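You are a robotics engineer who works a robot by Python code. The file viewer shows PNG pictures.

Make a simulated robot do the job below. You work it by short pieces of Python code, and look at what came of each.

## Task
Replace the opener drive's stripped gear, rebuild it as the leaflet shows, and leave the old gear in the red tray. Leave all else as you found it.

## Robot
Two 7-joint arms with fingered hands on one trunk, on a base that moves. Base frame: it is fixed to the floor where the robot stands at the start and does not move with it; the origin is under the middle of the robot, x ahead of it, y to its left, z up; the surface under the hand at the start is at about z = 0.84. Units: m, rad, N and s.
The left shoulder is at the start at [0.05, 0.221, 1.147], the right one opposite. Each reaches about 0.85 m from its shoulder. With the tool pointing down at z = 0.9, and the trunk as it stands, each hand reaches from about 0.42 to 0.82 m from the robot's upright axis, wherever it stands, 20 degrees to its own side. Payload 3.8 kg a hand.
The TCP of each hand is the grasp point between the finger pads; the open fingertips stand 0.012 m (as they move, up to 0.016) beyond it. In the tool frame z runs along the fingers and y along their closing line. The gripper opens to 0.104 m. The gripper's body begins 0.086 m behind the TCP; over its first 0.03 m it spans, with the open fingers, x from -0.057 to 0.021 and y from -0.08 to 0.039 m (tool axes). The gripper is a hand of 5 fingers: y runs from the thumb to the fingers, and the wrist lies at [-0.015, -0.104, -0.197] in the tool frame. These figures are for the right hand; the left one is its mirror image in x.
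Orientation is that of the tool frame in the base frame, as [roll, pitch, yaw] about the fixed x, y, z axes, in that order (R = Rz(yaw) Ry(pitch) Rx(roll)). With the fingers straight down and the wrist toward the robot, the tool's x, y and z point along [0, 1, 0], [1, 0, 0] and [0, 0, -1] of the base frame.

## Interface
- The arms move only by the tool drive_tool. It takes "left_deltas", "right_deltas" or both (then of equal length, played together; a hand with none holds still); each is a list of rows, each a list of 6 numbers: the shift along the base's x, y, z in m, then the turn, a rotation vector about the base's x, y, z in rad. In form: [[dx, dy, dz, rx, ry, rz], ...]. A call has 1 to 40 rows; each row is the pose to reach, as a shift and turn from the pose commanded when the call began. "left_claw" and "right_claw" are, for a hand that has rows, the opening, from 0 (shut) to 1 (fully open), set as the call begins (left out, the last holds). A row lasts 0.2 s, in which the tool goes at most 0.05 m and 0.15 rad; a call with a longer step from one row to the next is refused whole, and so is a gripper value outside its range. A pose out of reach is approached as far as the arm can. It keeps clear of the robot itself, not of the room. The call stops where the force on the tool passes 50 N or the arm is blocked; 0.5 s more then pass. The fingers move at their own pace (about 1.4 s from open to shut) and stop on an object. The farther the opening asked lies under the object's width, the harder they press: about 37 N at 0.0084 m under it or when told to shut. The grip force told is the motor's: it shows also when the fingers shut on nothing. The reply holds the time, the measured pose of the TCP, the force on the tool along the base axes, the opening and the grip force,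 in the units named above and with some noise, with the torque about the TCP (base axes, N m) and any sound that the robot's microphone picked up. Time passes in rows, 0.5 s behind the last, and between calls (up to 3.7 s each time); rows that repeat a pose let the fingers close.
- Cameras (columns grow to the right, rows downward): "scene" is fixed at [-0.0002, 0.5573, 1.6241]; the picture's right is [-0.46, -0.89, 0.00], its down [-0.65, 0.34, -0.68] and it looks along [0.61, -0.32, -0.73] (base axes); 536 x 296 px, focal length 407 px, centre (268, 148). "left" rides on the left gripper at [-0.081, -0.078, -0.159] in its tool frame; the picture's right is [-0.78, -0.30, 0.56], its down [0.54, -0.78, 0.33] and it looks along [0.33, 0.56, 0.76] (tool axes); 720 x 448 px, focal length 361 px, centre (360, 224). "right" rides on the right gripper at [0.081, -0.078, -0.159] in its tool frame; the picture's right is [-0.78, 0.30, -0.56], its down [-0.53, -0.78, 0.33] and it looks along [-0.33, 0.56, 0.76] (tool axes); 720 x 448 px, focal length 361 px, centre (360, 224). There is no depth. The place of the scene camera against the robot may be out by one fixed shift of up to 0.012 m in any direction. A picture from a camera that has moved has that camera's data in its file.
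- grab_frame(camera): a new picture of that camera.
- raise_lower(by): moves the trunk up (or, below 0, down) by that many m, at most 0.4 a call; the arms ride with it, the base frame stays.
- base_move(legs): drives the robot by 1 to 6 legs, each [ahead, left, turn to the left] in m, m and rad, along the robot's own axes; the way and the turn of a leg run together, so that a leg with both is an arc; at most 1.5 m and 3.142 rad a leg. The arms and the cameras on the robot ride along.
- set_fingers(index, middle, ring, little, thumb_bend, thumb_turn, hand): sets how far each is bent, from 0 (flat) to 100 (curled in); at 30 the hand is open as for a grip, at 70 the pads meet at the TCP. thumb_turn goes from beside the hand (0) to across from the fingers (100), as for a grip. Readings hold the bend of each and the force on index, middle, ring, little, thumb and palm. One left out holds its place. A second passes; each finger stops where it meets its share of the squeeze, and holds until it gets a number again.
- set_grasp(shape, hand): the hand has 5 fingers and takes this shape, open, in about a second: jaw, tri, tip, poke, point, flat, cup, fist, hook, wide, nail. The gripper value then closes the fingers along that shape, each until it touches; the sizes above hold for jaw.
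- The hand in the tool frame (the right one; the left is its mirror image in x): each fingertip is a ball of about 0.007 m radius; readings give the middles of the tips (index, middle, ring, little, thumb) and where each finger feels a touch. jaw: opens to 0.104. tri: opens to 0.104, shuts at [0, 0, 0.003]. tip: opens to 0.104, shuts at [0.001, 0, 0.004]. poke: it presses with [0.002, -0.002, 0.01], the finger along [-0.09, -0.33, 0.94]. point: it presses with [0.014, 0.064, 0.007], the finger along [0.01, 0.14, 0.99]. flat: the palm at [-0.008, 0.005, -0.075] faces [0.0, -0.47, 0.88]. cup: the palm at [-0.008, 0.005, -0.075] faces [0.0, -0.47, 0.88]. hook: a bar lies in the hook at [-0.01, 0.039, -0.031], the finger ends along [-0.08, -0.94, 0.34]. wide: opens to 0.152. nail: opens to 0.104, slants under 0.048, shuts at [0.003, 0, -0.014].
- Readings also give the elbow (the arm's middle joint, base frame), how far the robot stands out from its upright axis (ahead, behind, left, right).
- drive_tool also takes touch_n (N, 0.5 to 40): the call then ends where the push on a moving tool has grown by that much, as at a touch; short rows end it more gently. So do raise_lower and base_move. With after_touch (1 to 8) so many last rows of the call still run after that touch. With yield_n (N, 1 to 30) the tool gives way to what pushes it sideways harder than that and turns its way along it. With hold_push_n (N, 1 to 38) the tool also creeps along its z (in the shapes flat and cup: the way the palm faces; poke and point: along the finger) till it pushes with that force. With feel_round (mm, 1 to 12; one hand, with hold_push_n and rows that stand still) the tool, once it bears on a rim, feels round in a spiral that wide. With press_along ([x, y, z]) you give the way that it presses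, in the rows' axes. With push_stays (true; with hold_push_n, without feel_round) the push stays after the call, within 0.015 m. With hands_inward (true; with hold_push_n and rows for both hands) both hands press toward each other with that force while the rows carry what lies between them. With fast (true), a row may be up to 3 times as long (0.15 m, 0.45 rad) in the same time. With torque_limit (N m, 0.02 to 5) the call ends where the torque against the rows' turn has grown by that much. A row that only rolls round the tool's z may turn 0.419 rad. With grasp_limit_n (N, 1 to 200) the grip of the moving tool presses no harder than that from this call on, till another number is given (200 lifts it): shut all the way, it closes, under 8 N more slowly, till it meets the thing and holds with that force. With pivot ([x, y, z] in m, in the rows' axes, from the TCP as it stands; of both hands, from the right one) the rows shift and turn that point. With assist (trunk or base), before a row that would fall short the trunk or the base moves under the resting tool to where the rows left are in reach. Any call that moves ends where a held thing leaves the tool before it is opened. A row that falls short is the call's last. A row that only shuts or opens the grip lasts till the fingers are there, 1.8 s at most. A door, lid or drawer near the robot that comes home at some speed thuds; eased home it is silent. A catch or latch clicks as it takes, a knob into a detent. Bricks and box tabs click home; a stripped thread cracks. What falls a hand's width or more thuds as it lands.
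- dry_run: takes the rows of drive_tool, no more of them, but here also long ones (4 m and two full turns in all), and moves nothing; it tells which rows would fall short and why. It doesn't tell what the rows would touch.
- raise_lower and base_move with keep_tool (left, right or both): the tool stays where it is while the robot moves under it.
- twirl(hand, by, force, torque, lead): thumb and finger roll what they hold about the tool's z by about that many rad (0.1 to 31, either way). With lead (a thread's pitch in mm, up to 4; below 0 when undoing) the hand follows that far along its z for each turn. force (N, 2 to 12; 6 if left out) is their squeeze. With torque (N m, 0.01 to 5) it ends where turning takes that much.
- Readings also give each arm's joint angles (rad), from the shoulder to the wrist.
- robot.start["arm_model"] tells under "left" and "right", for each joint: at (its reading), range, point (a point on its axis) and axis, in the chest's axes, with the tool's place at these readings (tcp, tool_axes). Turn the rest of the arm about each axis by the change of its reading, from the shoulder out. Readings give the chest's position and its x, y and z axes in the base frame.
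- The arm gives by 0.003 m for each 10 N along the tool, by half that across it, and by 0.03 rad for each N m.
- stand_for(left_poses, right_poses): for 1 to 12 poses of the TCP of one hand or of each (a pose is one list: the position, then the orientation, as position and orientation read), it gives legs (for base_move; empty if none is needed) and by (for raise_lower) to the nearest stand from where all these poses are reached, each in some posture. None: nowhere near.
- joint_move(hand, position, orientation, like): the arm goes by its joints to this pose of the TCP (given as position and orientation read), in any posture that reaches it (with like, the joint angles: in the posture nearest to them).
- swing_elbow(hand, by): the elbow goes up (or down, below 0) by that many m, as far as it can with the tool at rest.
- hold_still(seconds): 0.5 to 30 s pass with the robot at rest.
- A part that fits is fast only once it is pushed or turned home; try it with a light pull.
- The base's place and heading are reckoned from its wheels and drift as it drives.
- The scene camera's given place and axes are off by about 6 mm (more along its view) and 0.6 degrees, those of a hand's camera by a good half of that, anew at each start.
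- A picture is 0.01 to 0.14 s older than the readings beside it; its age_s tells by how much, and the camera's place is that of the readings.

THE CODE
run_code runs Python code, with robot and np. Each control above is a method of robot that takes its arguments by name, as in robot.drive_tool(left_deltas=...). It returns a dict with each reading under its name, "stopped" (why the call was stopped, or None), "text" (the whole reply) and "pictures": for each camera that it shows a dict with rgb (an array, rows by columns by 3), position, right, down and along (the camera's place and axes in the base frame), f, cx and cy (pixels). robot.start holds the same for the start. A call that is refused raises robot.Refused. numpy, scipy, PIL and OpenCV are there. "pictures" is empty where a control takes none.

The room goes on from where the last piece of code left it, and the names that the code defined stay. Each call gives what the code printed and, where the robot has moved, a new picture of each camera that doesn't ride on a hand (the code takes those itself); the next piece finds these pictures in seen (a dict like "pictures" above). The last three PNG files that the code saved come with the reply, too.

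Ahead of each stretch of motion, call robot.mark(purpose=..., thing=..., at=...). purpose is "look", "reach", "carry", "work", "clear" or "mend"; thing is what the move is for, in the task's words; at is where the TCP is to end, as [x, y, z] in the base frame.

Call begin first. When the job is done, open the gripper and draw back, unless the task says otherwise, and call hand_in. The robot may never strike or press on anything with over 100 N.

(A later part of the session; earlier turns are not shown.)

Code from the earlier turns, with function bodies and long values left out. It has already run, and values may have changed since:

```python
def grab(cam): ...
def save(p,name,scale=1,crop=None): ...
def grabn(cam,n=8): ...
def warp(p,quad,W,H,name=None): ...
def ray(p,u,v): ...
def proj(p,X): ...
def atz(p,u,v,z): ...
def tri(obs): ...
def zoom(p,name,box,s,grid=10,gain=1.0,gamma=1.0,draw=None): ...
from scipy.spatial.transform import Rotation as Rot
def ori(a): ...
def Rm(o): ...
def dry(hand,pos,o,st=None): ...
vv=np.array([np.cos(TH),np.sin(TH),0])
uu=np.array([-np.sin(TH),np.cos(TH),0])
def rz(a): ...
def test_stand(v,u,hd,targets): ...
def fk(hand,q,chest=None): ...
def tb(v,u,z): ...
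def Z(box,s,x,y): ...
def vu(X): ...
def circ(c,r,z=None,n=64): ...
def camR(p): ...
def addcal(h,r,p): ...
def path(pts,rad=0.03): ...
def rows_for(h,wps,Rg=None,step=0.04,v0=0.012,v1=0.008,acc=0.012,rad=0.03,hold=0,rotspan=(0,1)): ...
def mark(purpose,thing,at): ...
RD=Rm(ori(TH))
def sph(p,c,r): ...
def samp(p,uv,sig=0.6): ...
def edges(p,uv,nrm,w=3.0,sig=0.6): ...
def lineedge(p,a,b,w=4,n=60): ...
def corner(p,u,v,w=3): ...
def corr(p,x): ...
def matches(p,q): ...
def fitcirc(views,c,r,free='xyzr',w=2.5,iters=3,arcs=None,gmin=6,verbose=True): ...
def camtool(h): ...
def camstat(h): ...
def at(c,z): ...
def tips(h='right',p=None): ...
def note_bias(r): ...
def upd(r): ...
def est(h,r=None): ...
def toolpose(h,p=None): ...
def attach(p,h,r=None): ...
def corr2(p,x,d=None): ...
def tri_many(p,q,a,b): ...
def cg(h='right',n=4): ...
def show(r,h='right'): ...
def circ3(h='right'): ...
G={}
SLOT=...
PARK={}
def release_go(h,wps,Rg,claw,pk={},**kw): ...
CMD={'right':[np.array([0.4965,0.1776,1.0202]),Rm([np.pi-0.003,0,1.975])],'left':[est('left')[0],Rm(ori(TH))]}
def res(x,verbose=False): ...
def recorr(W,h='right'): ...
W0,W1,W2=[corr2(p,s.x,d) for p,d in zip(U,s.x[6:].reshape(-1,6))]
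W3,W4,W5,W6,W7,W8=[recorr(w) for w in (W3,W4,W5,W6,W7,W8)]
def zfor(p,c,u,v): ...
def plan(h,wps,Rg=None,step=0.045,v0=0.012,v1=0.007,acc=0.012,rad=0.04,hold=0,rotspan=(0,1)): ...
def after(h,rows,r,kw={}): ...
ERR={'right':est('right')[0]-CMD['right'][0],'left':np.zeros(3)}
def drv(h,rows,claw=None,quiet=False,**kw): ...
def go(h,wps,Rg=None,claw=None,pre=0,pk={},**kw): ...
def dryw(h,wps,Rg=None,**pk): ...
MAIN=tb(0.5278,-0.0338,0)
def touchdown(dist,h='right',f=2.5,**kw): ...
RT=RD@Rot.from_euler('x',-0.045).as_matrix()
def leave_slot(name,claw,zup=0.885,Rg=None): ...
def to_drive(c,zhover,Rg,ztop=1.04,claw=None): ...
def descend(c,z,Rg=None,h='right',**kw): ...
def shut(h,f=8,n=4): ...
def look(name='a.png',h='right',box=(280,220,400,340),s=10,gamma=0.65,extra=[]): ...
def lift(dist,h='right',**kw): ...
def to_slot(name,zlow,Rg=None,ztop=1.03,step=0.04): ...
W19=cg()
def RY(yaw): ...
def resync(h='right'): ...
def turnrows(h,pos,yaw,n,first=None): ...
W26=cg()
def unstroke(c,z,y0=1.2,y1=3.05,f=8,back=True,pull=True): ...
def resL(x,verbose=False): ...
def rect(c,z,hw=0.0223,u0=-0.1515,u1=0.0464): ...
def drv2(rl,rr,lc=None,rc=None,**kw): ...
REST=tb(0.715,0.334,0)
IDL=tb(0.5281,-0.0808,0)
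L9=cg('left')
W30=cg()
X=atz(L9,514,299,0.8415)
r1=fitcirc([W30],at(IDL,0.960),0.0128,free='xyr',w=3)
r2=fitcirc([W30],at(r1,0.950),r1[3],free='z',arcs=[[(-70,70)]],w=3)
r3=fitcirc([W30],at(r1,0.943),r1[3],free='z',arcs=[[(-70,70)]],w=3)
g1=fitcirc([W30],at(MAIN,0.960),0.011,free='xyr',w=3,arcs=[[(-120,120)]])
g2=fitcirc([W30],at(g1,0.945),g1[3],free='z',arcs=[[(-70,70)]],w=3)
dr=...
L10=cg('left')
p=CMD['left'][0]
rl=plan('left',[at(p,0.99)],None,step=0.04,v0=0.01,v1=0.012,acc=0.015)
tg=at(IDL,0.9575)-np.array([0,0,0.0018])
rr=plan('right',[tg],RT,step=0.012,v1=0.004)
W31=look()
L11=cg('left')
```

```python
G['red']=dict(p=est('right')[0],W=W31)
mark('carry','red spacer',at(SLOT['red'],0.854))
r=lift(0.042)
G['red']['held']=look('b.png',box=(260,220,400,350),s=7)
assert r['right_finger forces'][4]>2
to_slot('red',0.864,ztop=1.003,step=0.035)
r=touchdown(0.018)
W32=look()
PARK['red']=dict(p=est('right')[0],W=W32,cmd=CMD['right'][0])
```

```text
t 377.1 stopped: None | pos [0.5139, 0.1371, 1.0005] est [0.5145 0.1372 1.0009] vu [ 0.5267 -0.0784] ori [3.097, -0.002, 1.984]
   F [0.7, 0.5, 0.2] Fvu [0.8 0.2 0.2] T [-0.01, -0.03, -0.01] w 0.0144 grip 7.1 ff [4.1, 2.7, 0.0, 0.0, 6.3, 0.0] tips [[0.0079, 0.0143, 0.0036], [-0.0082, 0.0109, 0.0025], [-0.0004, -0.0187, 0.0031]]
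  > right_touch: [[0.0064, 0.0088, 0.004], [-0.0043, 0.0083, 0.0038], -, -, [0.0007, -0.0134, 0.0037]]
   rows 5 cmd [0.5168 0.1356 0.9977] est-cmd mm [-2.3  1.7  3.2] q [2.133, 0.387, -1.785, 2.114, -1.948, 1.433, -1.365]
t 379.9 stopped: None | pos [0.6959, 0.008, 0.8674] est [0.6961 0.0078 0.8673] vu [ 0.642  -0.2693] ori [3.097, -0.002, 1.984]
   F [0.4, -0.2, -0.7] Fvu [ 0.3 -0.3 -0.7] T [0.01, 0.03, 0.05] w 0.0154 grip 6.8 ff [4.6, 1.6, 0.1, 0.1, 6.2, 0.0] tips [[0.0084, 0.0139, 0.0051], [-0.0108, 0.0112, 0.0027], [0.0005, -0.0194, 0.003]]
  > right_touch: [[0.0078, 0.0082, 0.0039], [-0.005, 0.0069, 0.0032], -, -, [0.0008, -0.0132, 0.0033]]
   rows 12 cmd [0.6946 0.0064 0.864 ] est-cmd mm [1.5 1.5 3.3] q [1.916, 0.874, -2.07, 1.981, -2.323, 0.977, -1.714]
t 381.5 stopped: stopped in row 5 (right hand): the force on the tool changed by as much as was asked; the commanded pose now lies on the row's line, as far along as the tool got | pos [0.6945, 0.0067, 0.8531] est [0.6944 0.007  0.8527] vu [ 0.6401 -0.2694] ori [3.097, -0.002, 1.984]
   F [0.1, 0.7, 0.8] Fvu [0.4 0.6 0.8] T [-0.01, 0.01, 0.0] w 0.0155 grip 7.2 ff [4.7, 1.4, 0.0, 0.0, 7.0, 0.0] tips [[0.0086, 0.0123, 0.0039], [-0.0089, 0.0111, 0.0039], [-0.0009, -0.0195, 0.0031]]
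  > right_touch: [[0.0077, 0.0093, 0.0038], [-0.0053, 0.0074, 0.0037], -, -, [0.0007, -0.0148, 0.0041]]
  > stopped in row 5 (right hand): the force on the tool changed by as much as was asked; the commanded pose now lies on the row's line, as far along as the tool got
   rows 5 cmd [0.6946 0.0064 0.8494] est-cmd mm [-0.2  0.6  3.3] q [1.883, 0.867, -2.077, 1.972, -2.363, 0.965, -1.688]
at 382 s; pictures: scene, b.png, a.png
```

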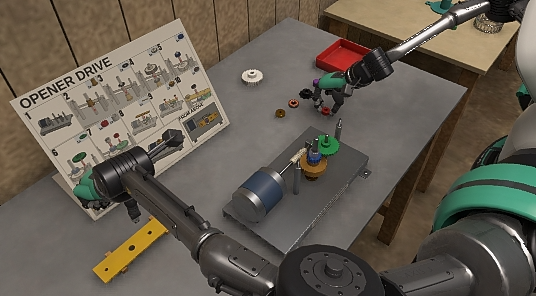

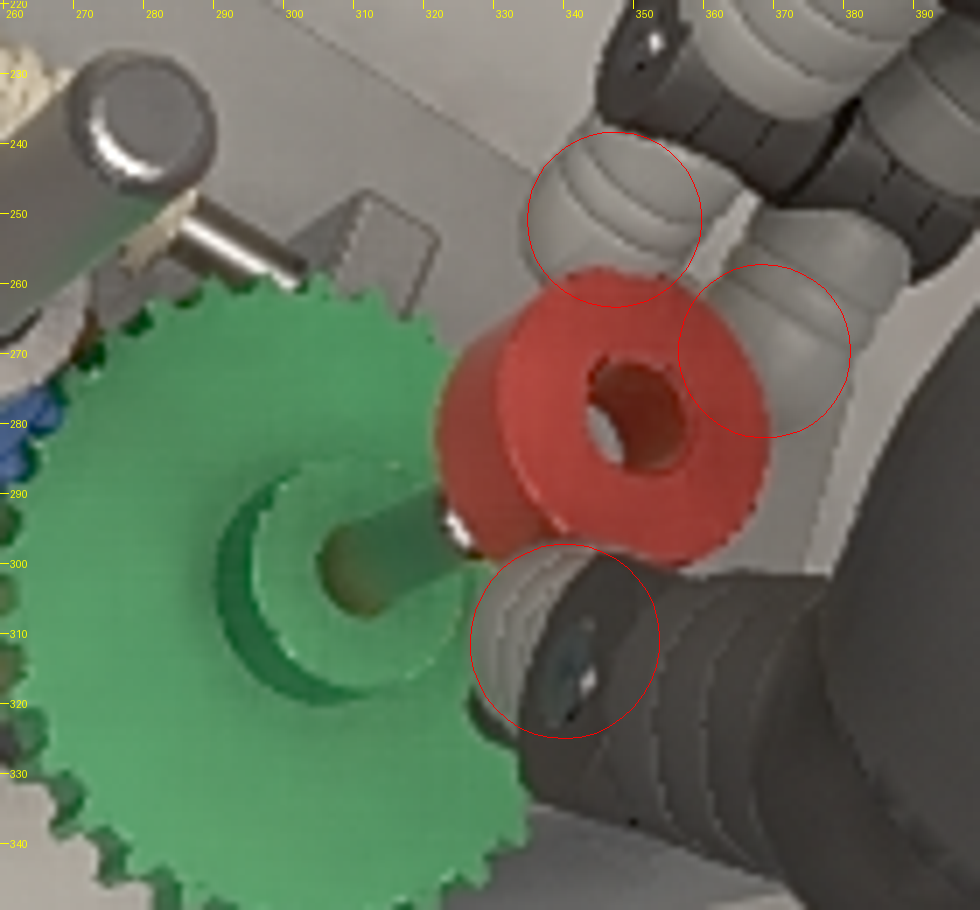

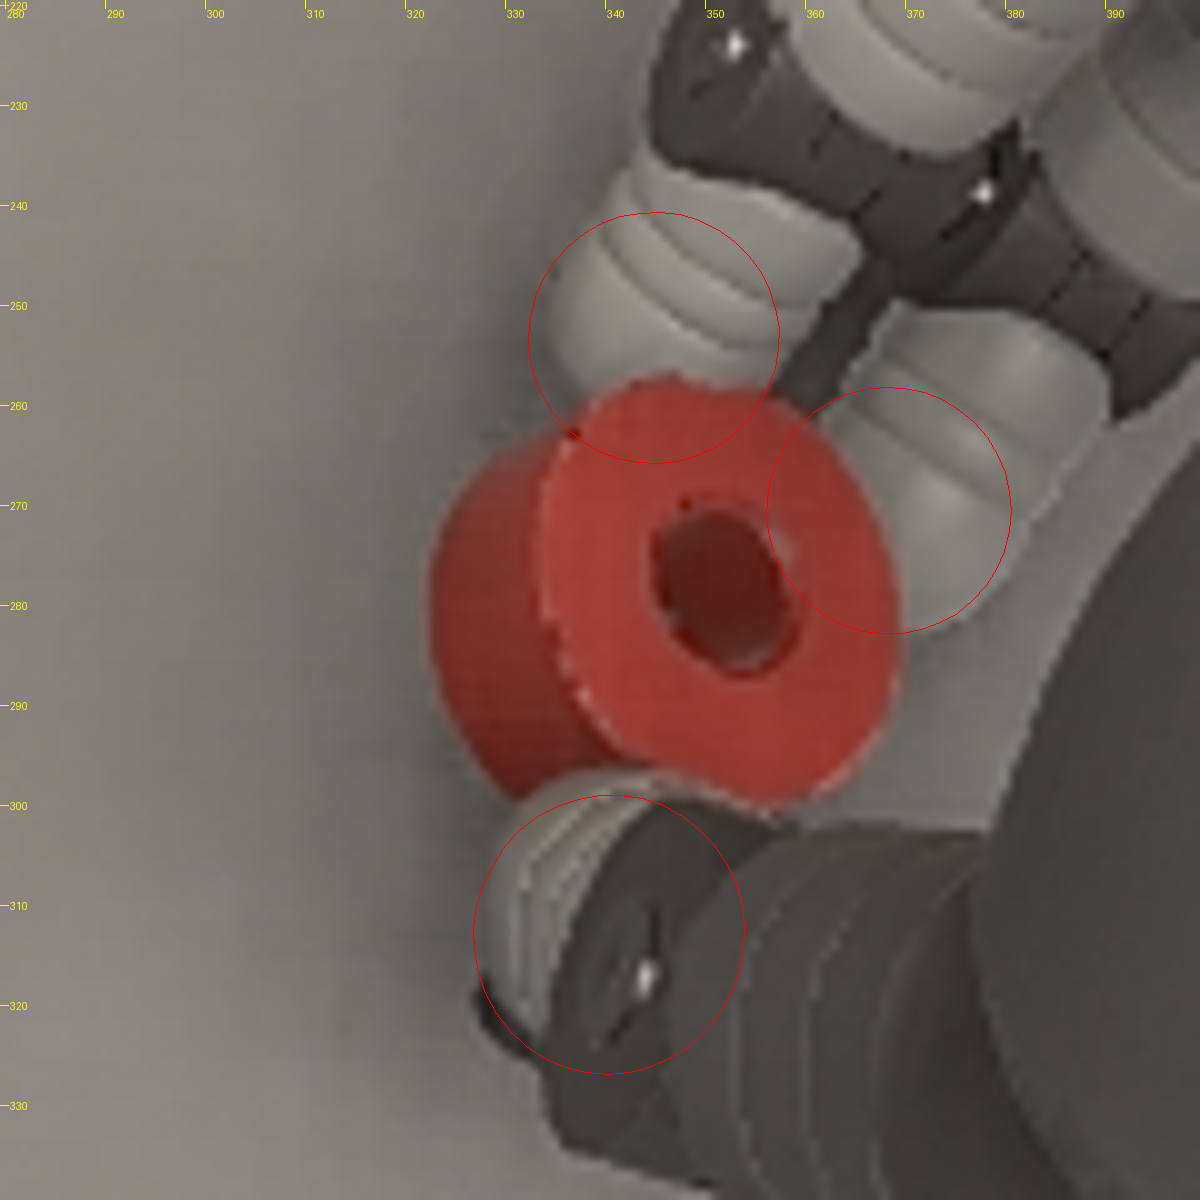

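```python
_after0=after
def after(h,rows,r,kw={}):
    if r['stopped']: ERR[h]=ERR[h]*np.array([1,1,0])
    _after0(h,rows,r,kw)
CMD['right'][0][2]=est('right')[0][2]
PARK['red']['W2']=leave_slot('red spacer',0.42)
mark('reach','grey spacer',at(MAIN,0.9565))
to_drive(MAIN,1.005,RT,ztop=1.035)
W33=cg()
print('shaft top',zfor(W33,MAIN,*proj(W33,at(MAIN,0.9975))))
g1=fitcirc([W33],at(MAIN,0.9592),0.0107,free='xyr',w=3,arcs=[[(-120,120)]])
zoom(W33,'b.png',(230,210,400,370),7,gamma=0.75,draw=[(circ(g1,g1[3]),(255,255,0)),(circ(MAIN,0.0045,0.9975),(255,0,0))])
```

```text
t 386.3 stopped: None | pos [0.4973, 0.179, 1.0038] est [0.4983 0.1788 1.0045] vu [ 0.5283 -0.0338] ori [3.097, -0.002, 1.984]
   F [0.4, 0.4, -0.3] Fvu [ 0.5  0.2 -0.3] T [0.0, 0.02, 0.0] w 0.0442 grip 0.0 ff [0.0, 0.1, 0.1, 0.0, 0.1, 0.0] tips [[0.009, 0.0282, 0.0041], [-0.0074, 0.0286, 0.0043], [0.0011, -0.0299, 0.0024]]
   rows 11 cmd [0.4978 0.1786 1.005 ] est-cmd mm [ 0.5  0.2 -0.5] q [2.162, 0.23, -1.77, 1.984, -1.892, 1.436, -1.344]
shaft top (np.float64(0.9975), array([0., 0.]))
circle [0.4984 0.1785 0.9592 0.0111] vu [ 0.5282 -0.0341  0.9592] med 0.2 n 80
at 386 s; pictures: scene, b.png
```

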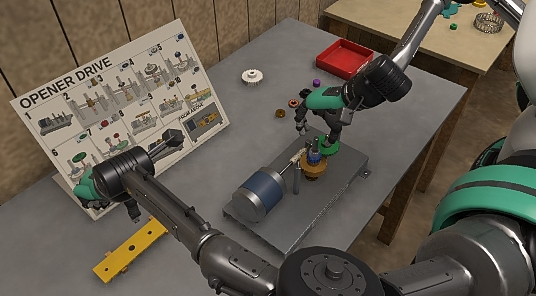

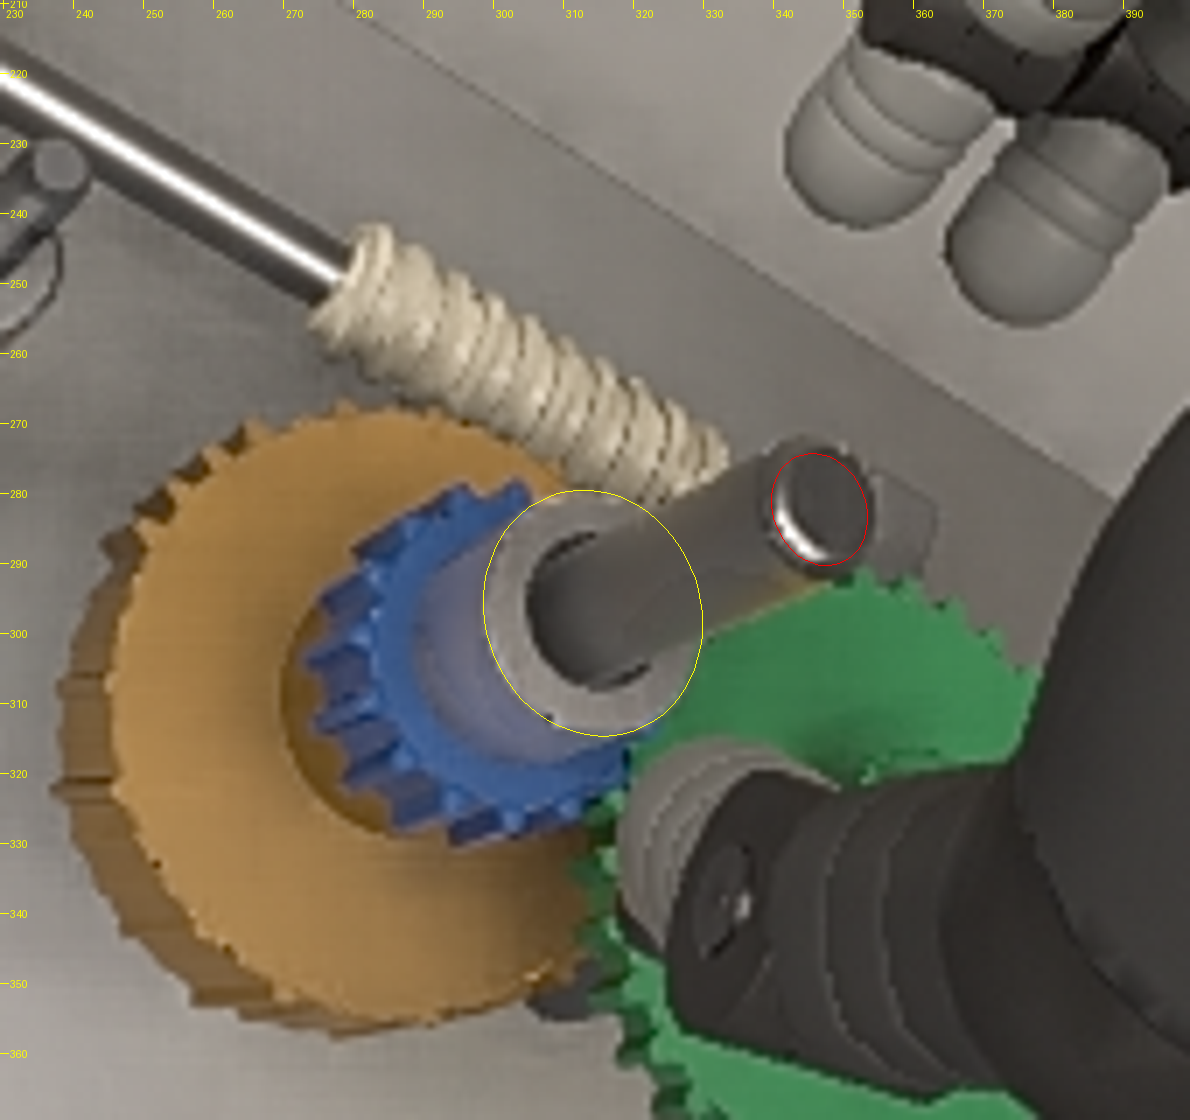

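```python
descend(MAIN,0.9565,claw=0.36)
r=shut('right',7,4)
W34=look('b.png',s=7);print(circ3())
G['grey']=dict(p=est('right')[0],W=W34)
assert min(r['right_finger forces'][0],r['right_finger forces'][4])>1.5
mark('carry','grey spacer',at(SLOT['grey'],0.855))
r=lift(0.072)
G['grey']['held']=look('a.png',box=(260,220,400,350),s=8)
```

```text
t 387.6 stopped: None | pos [0.4978, 0.1782, 0.9572] est [0.4987 0.1779 0.958 ] vu [ 0.5283 -0.0348] ori [3.097, -0.001, 1.984]
   F [0.4, 0.0, -0.2] Fvu [ 0.4 -0.2 -0.2] T [0.0, 0.01, 0.0] w 0.0381 grip 0.1 ff [0.1, 0.0, 0.0, 0.0, 0.0, 0.1] tips [[0.0083, 0.0255, 0.004], [-0.0079, 0.0251, 0.0042], [0.0002, -0.0264, 0.0036]]
   rows 5 cmd [0.4974 0.1784 0.957 ] est-cmd mm [ 1.3 -0.5  1.1] q [2.098, 0.206, -1.85, 2.0, -1.991, 1.398, -1.271]
t 389.6 stopped: None | pos [0.4987, 0.1787, 0.958] est [0.4984 0.1783 0.9588] vu [ 0.5283 -0.0343] ori [3.097, -0.002, 1.984]
   F [0.4, -0.8, -0.1] Fvu [ 0.  -0.9 -0.1] T [-0.01, 0.01, -0.02] w 0.013 grip 5.0 ff [2.6, 2.1, 0.0, 0.0, 4.4, 0.1] tips [[0.007, 0.0141, 0.0042], [-0.0097, 0.0108, 0.0043], [-0.0006, -0.0172, 0.0035]]
  > left_mean force: [0.05, -0.25, -0.07]
  > right_mean force: [0.1, 0.07, 0.07]
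  > right_touch: [[0.0069, 0.0089, 0.0044], [-0.0049, 0.0082, 0.004], -, -, [0.0013, -0.0122, 0.0035]]
   rows 4 cmd [0.4974 0.1784 0.957 ] est-cmd mm [ 1.1 -0.   1.8] q [2.098, 0.206, -1.848, 2.0, -1.991, 1.398, -1.271]
(array([ 0.0013, -0.0011]), np.float64(0.009219714225253244), array([0.4971, 0.1792, 0.9547]))
t 391.6 stopped: None | pos [0.4976, 0.1808, 1.0289] est [0.4964 0.1792 1.0291] vu [ 0.5268 -0.0327] ori [3.097, -0.002, 1.984]
   F [-1.5, -0.1, 0.5] Fvu [-1.4  0.5  0.5] T [0.0, -0.01, -0.04] w 0.0141 grip 7.1 ff [4.0, 2.8, 0.0, 0.1, 6.3, 0.0] tips [[0.0083, 0.0133, 0.0045], [-0.0097, 0.0108, 0.0043], [0.0009, -0.0166, 0.0024]]
  > right_touch: [[0.0066, 0.0088, 0.0038], [-0.0052, 0.0069, 0.004], -, -, [0.0014, -0.0119, 0.0032]]
   rows 8 cmd [0.4974 0.1784 1.029 ] est-cmd mm [-0.9  0.8  0.1] q [2.185, 0.236, -1.737, 1.965, -1.848, 1.454, -1.381]
at 392 s; pictures: scene, b.png, a.png
```

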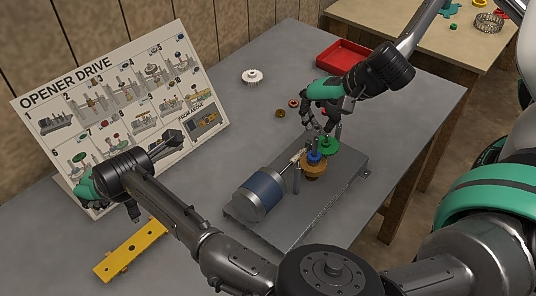

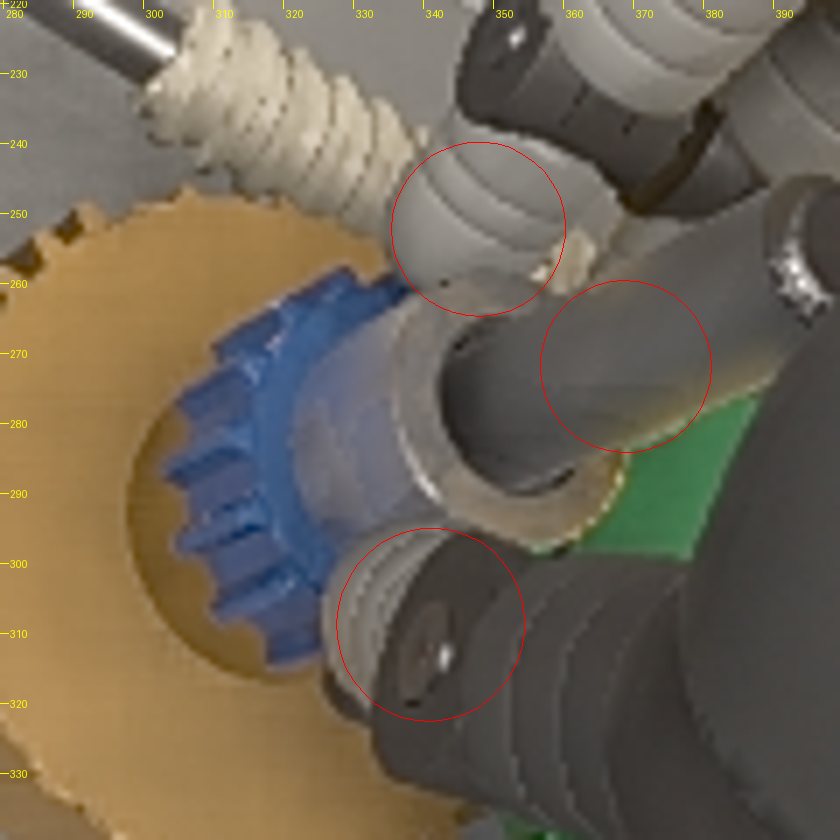

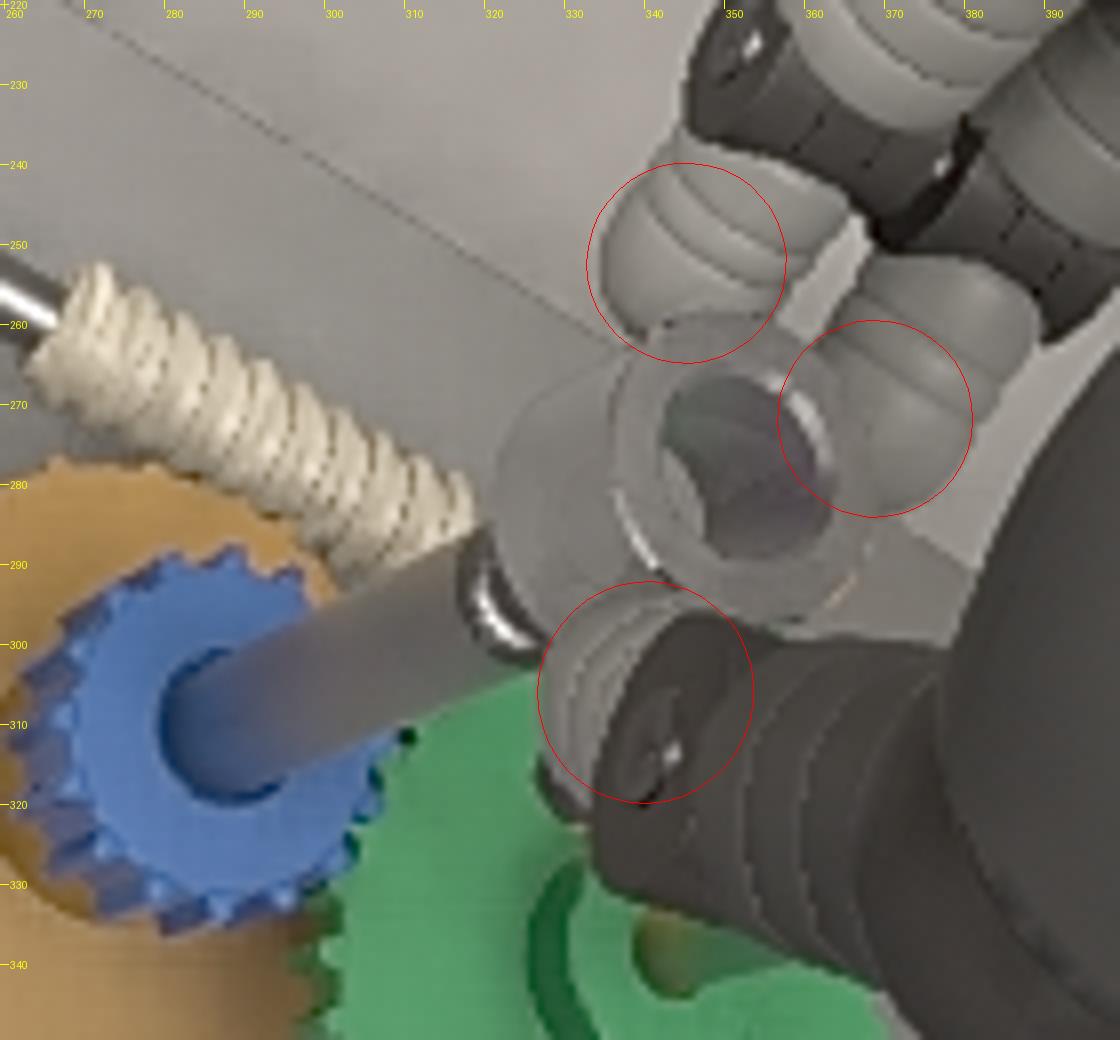

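```python
to_slot('grey',0.868,ztop=1.028,step=0.04)
r=touchdown(0.018)
W35=look(s=7)
PARK['grey']=dict(p=est('right')[0],W=W35,cmd=CMD['right'][0])
Wr=G['red']['held']
for nm,obs in {'blockFL':[(W30,309.7,246.5),(W26,189,257),(W1,330.5,285.5),(W8,344.3,273),(W31,335.5,226.5)],'blockFR':[(W30,320.3,253.5),(W26,205,254.5),(W1,339.3,291),(W8,353.3,279.5)]}.items():
    X,e=tri(obs);print(nm,vu(X),e)
dr=[(circ(IDL,0.0315,0.9405),(255,0,0)),(circ(IDL,0.0315,0.9345),(0,0,255)),(circ(IDL,0.012,0.9405),(255,255,0)),(circ(IDL,0.012,0.9475),(255,255,0)),(circ(MAIN,0.0168,0.9425),(255,0,0)),(circ(MAIN,0.0168,0.9325),(0,255,255))]
zoom(Wr,'b.png',(200,230,350,365),9,gamma=0.75,draw=dr)
zoom(W31,'c.png',(200,190,380,350),8,gamma=0.75,draw=dr)
```

```text
t 394.6 stopped: None | pos [0.7157, -0.0391, 0.8677] est [ 0.7151 -0.0391  0.8681] vu [ 0.6407 -0.3199] ori [3.097, -0.002, 1.984]
   F [0.7, 0.1, 0.1] Fvu [ 0.7 -0.2  0.1] T [0.02, -0.02, -0.02] w 0.0139 grip 7.1 ff [4.0, 3.7, 0.0, 0.0, 6.3, 0.0] tips [[0.0083, 0.0133, 0.0045], [-0.0077, 0.0113, 0.0045], [0.0009, -0.0166, 0.0024]]
  > right_touch: [[0.0066, 0.0094, 0.004], [-0.0051, 0.0067, 0.0036], -, -, [0.0027, -0.0122, 0.003]]
   rows 13 cmd [ 0.7145 -0.0395  0.868 ] est-cmd mm [0.6 0.4 0.1] q [1.922, 1.025, -2.08, 1.995, -2.313, 0.913, -1.843]
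t 396.3 stopped: stopped in row 5 (right hand): the force on the tool changed by as much as was asked; the commanded pose now lies on the row's line, as far along as the tool got | pos [0.7173, -0.0399, 0.8546] est [ 0.7159 -0.0395  0.8541] vu [ 0.6413 -0.3206] ori [3.097, -0.002, 1.984]
   F [0.1, 1.2, 0.4] Fvu [0.6 1.1 0.4] T [-0.05, -0.04, -0.01] w 0.0141 grip 7.3 ff [4.4, 3.6, 0.0, 0.0, 6.4, 0.0] tips [[0.0083, 0.0133, 0.0045], [-0.0077, 0.0113, 0.0045], [0.0009, -0.0166, 0.0024]]
  > right_touch: [[0.0072, 0.0093, 0.0044], [-0.0033, 0.0067, 0.0036], -, -, [0.0028, -0.012, 0.0035]]
  > stopped in row 5 (right hand): the force on the tool changed by as much as was asked; the commanded pose now lies on the row's line, as far along as the tool got
   rows 5 cmd [ 0.7145 -0.0395  0.8541] est-cmd mm [ 1.4 -0.   0. ] q [1.888, 1.016, -2.084, 1.979, -2.351, 0.895, -1.819]
blockFL [ 0.5796 -0.0755  0.9182] [0.0005, 0.0003, 0.0005, 0.0004, 0.0007]
blockFR [ 0.5793 -0.0861  0.9173] [0.0002, 0.0005, 0.0005, 0.0002]
at 396 s; pictures: scene, a.png, b.png, c.png
```

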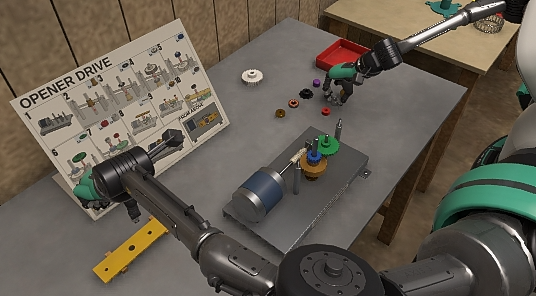

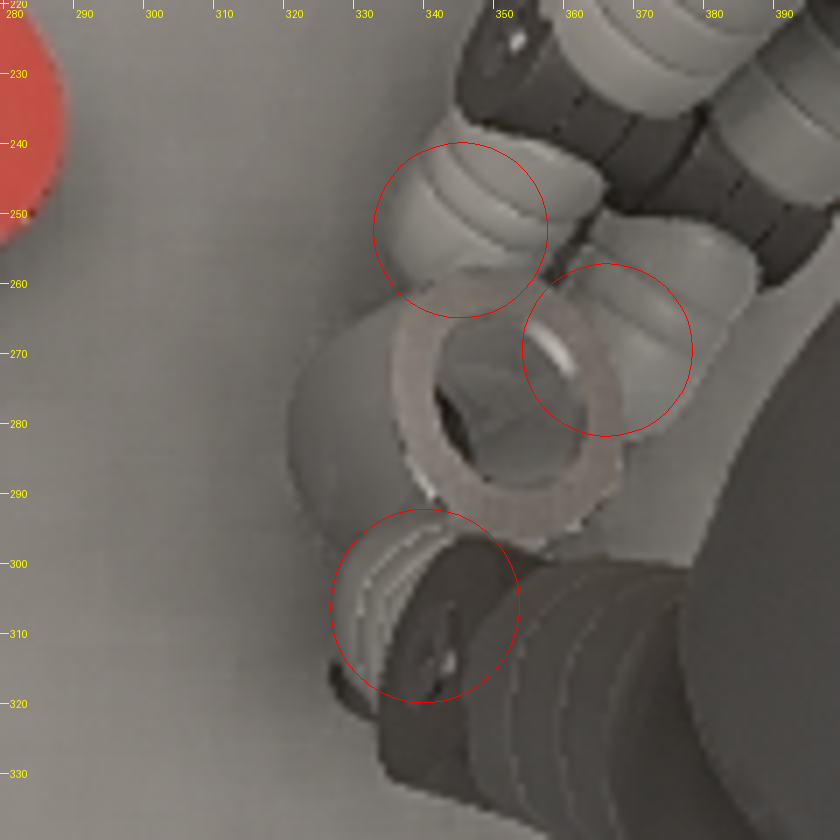

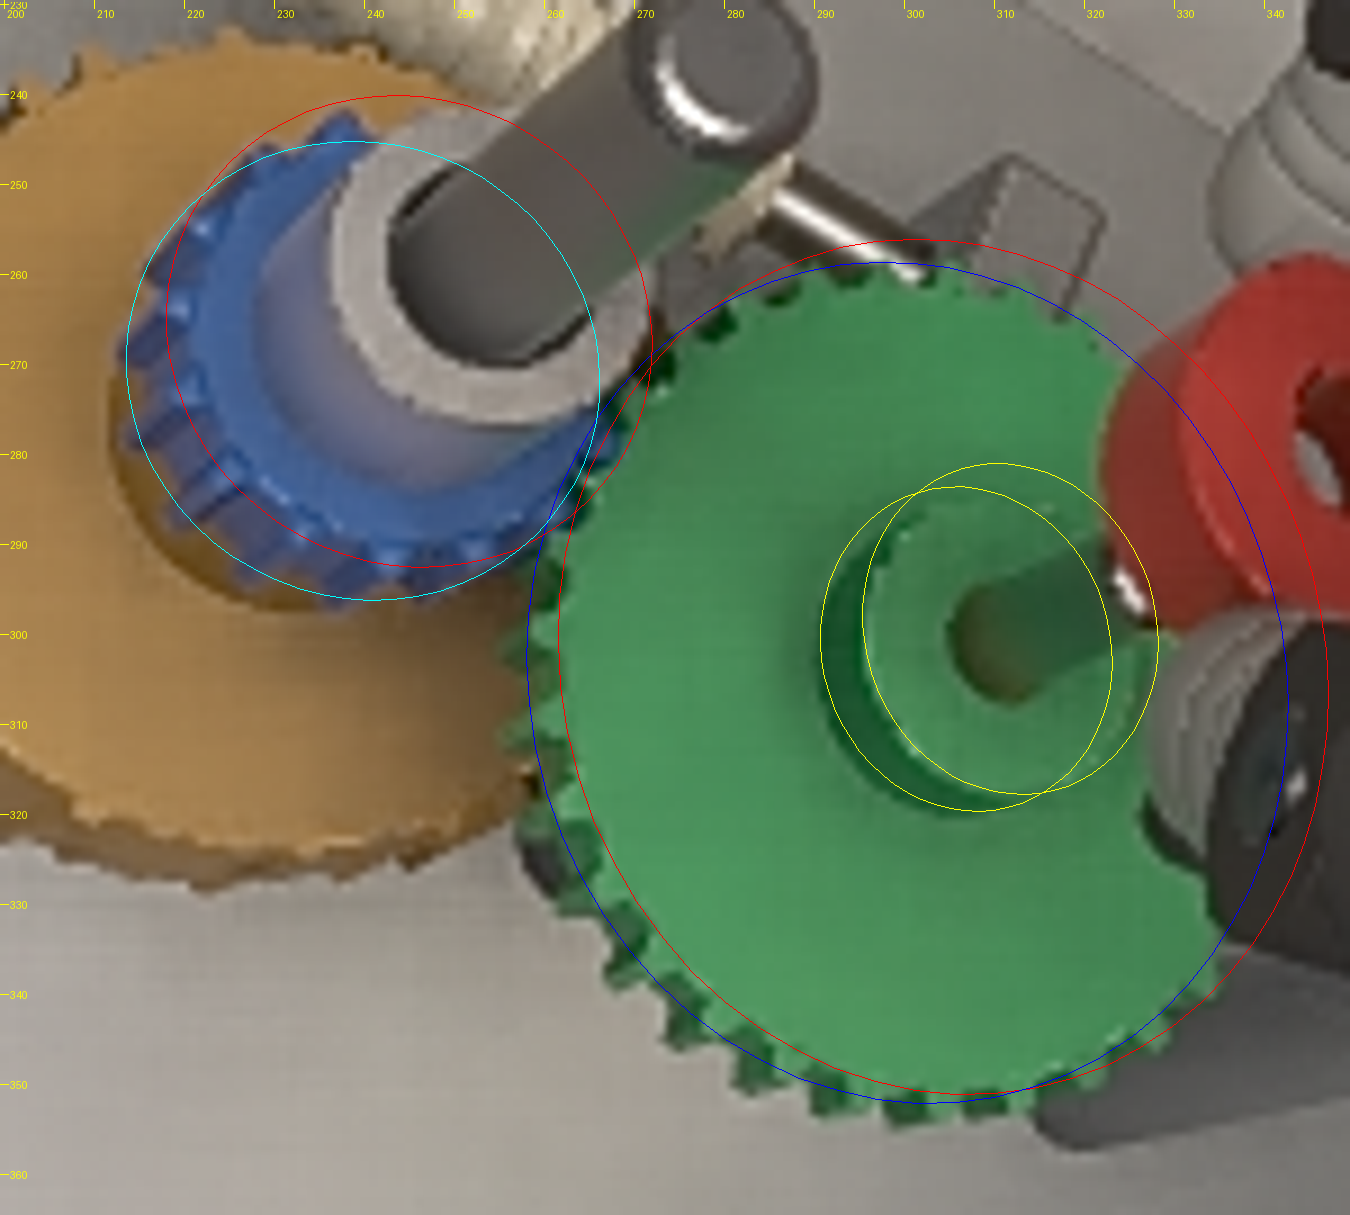

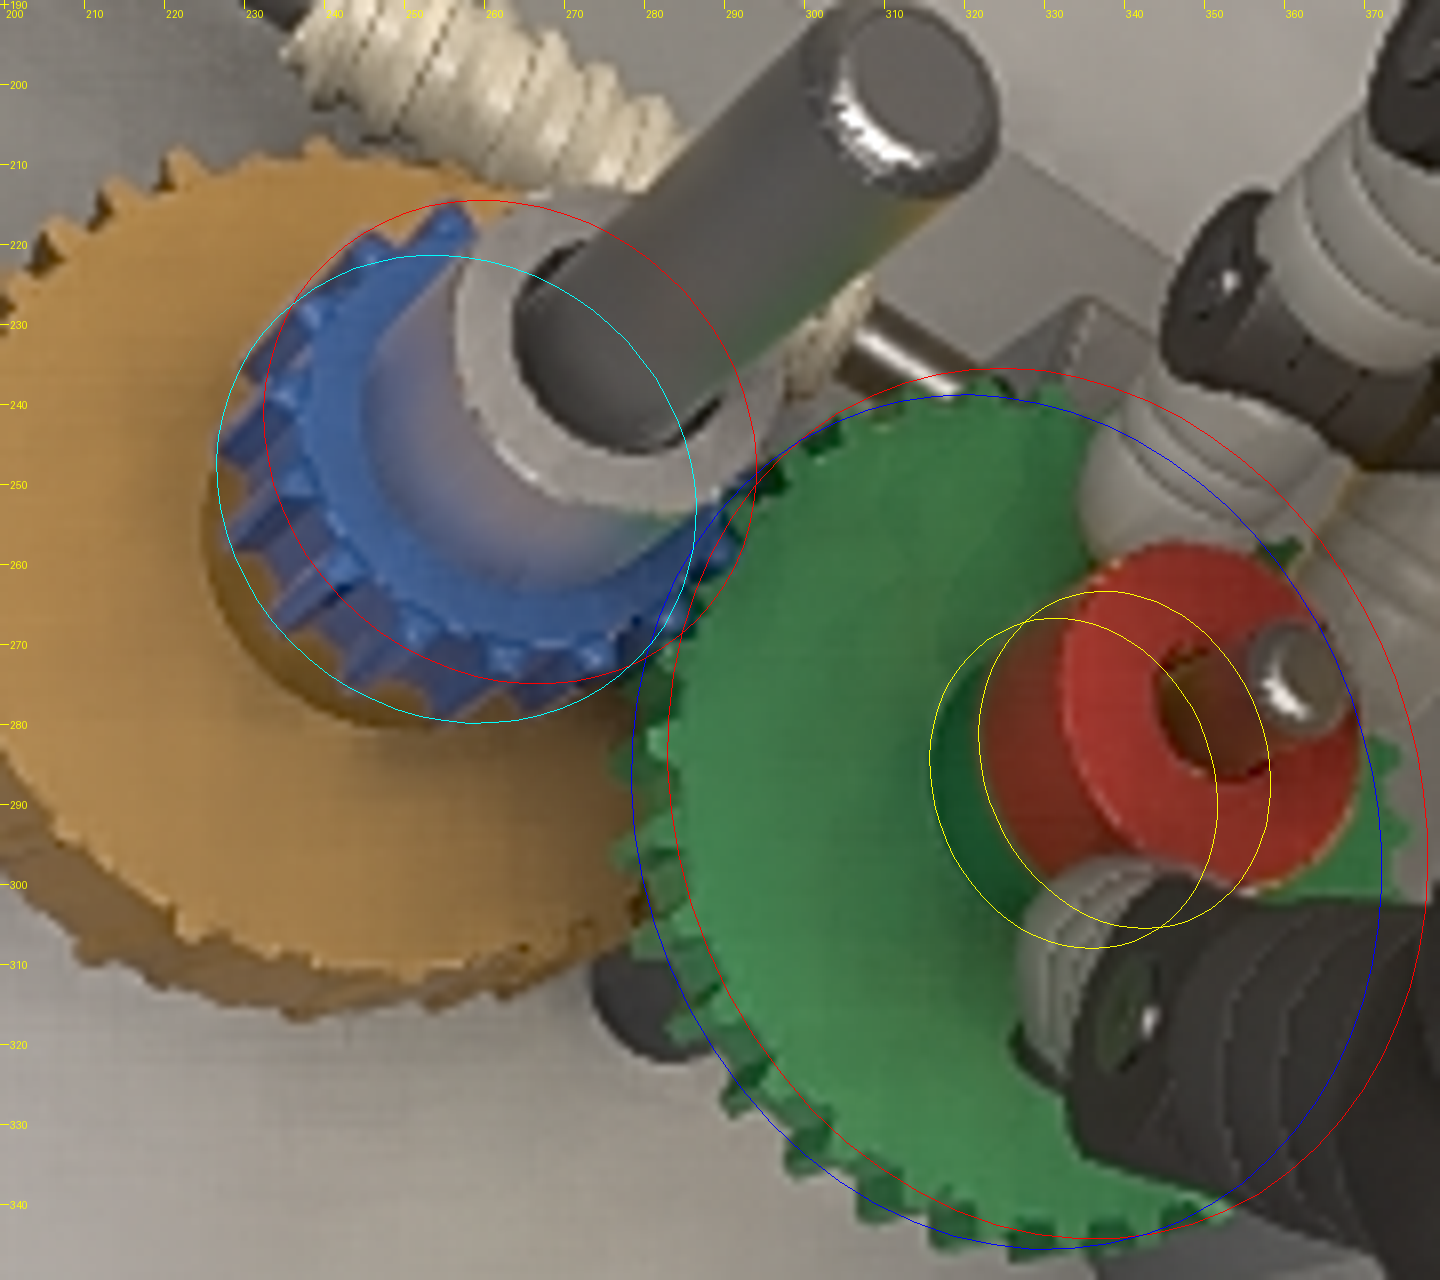

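```python
PARK['grey']['W2']=leave_slot('grey spacer',0.42)
RG=RD@Rot.from_euler('x',-0.022).as_matrix()
mark('reach','green gear',at(IDL,0.940))
to_drive(IDL,0.985,RG,ztop=1.02,claw=0.76)
W36=cg()
zoom(W36,'b.png',(230,190,420,400),6,gamma=0.75,draw=[(circ(IDL,0.0318,0.9405),(255,0,0)),(circ(IDL,0.011,0.9475),(255,255,0)),(circ(IDL,0.0025,0.9685),(255,255,0))])
Wp=PARK['red']['W2']; rp=fitcirc([Wp],atz(Wp,327,290,0.853),0.012,free='xyr',w=4)
zoom(Wp,'a.png',(280,240,380,340),7,draw=[(circ(rp,rp[3]),(255,255,0))])
```

```text
t 401.1 stopped: None | pos [0.5166, 0.1364, 0.984] est [0.5158 0.1359 0.9847] vu [ 0.5274 -0.0802] ori [3.119, 0.001, 1.981]
   F [-0.1, 0.6, -0.3] Fvu [ 0.1  0.6 -0.3] T [0.01, 0.0, -0.05] w 0.0785 grip 0.0 ff [0.0, 0.0, 0.0, 0.1, 0.0, 0.0] tips [[0.0088, 0.0468, 0.0042], [-0.0086, 0.0461, 0.0039], [-0.0004, -0.0467, 0.0026]]
   rows 11 cmd [0.5168 0.1356 0.985 ] est-cmd mm [-0.9  0.3 -0.3] q [2.122, 0.386, -1.817, 2.11, -1.957, 1.407, -1.354]
circle [0.692  0.007  0.853  0.0117] vu [ 0.6378 -0.2684  0.853 ] med 0.1 n 90
at 401 s; pictures: scene, b.png, a.png
```

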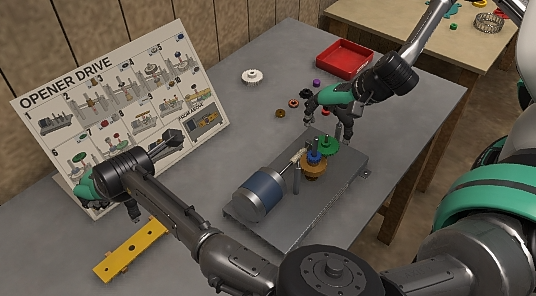

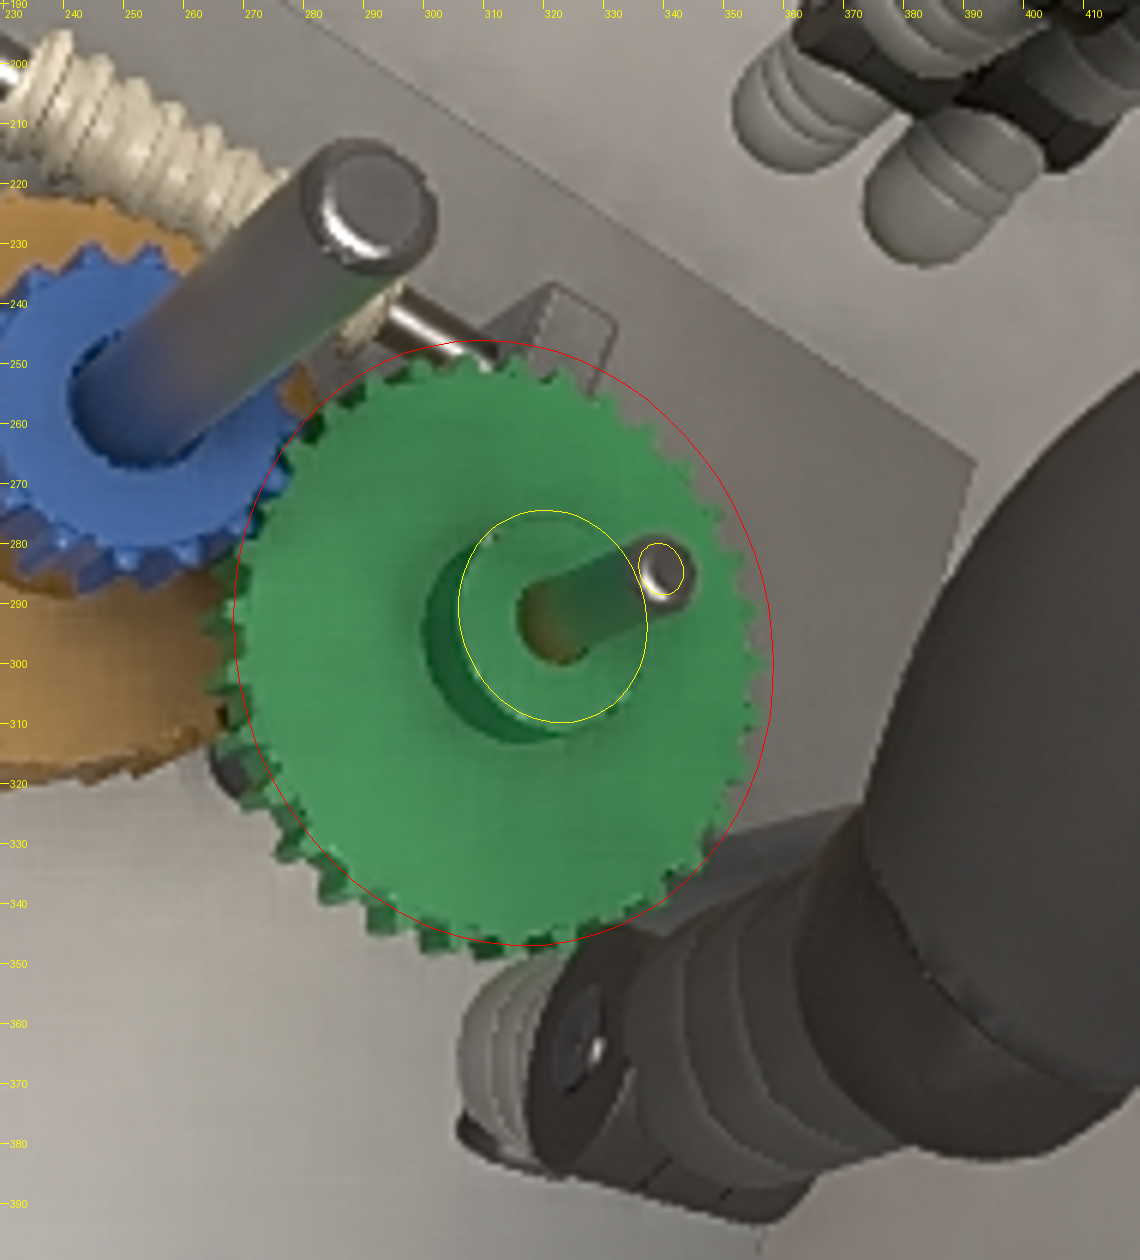

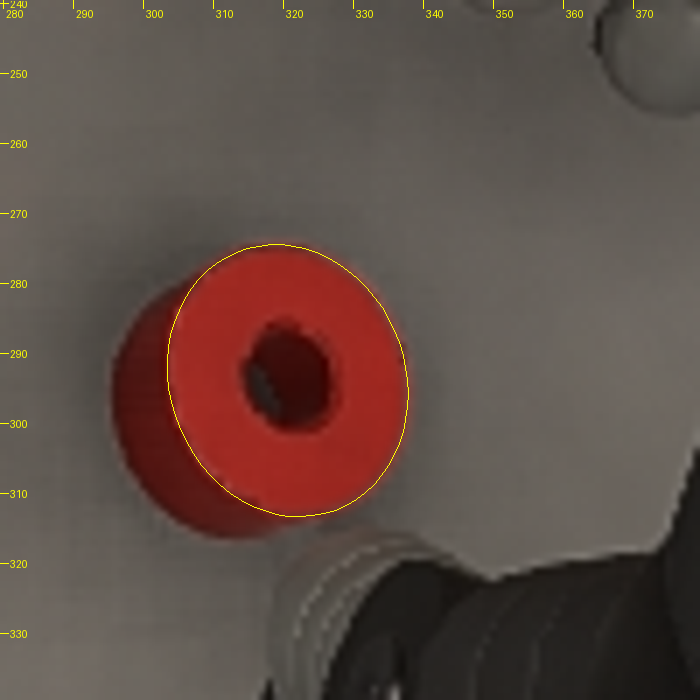

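```python
tg=at(IDL,0.939)
go('right',[at(tg,0.955)],RG,pk=dict(step=0.02,v1=0.015),quiet=True)
r=go('right',[tg],RG,pk=dict(step=0.005,v0=0.005,v1=0.004),touch_n=4)
if not r['stopped']:
    r=shut('right',8,4)
W37=look('a.png',box=(260,180,430,390),s=6);print(circ3())
print(tips()[[0,1,4]]@np.stack([vv,uu,[0,0,1]],1))
```

```text
t 403.3 stopped: None | pos [0.5174, 0.1345, 0.9386] est [0.517  0.1354 0.94  ] vu [ 0.5282 -0.081 ] ori [3.117, -0.001, 1.981]
   F [0.3, -0.7, -0.2] Fvu [-0.  -0.8 -0.2] T [-0.04, 0.0, 0.0] w 0.0785 grip 0.0 ff [0.0, 0.0, 0.0, 0.0, 0.0, 0.0] tips [[0.0088, 0.0468, 0.0042], [-0.0086, 0.0461, 0.0039], [-0.0004, -0.0467, 0.0026]]
   rows 4 cmd [0.5168 0.1356 0.939 ] est-cmd mm [ 0.2 -0.1  1. ] q [2.053, 0.361, -1.895, 2.114, -2.072, 1.374, -1.288]
t 405.5 stopped: None | pos [0.5172, 0.1347, 0.9383] est [0.5167 0.1352 0.9392] vu [ 0.5279 -0.0811] ori [3.117, -0.001, 1.981]
   F [-0.7, -1.6, -0.2] Fvu [-1.3 -1.2 -0.2] T [0.02, 0.0, 0.0] w 0.0518 grip 8.2 ff [3.7, 3.6, 0.0, 0.0, 7.9, 0.0] tips [[0.0089, 0.0317, 0.0035], [-0.0085, 0.0311, 0.0044], [0.001, -0.036, 0.0028]]
  > left_mean force: [0.14, -0.02, -0.08]
  > right_mean force: [-0.14, -0.46, 0.11]
  > right_touch: [[0.0079, 0.0273, 0.0042], [-0.0079, 0.0265, 0.004], -, -, [0.002, -0.0309, 0.0033]]
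   rows 4 cmd [0.5168 0.1356 0.939 ] est-cmd mm [-0.1 -0.4  0.2] q [2.051, 0.36, -1.895, 2.112, -2.07, 1.374, -1.288]
(array([ 0.0013, -0.0017]), np.float64(0.02727268801583326), array([0.5147, 0.1358, 0.9356]))
[[ 0.5597 -0.0722  0.9365]
 [ 0.5591 -0.0896  0.9355]
 [ 0.492  -0.0802  0.9355]]
at 406 s; pictures: scene, a.png
```

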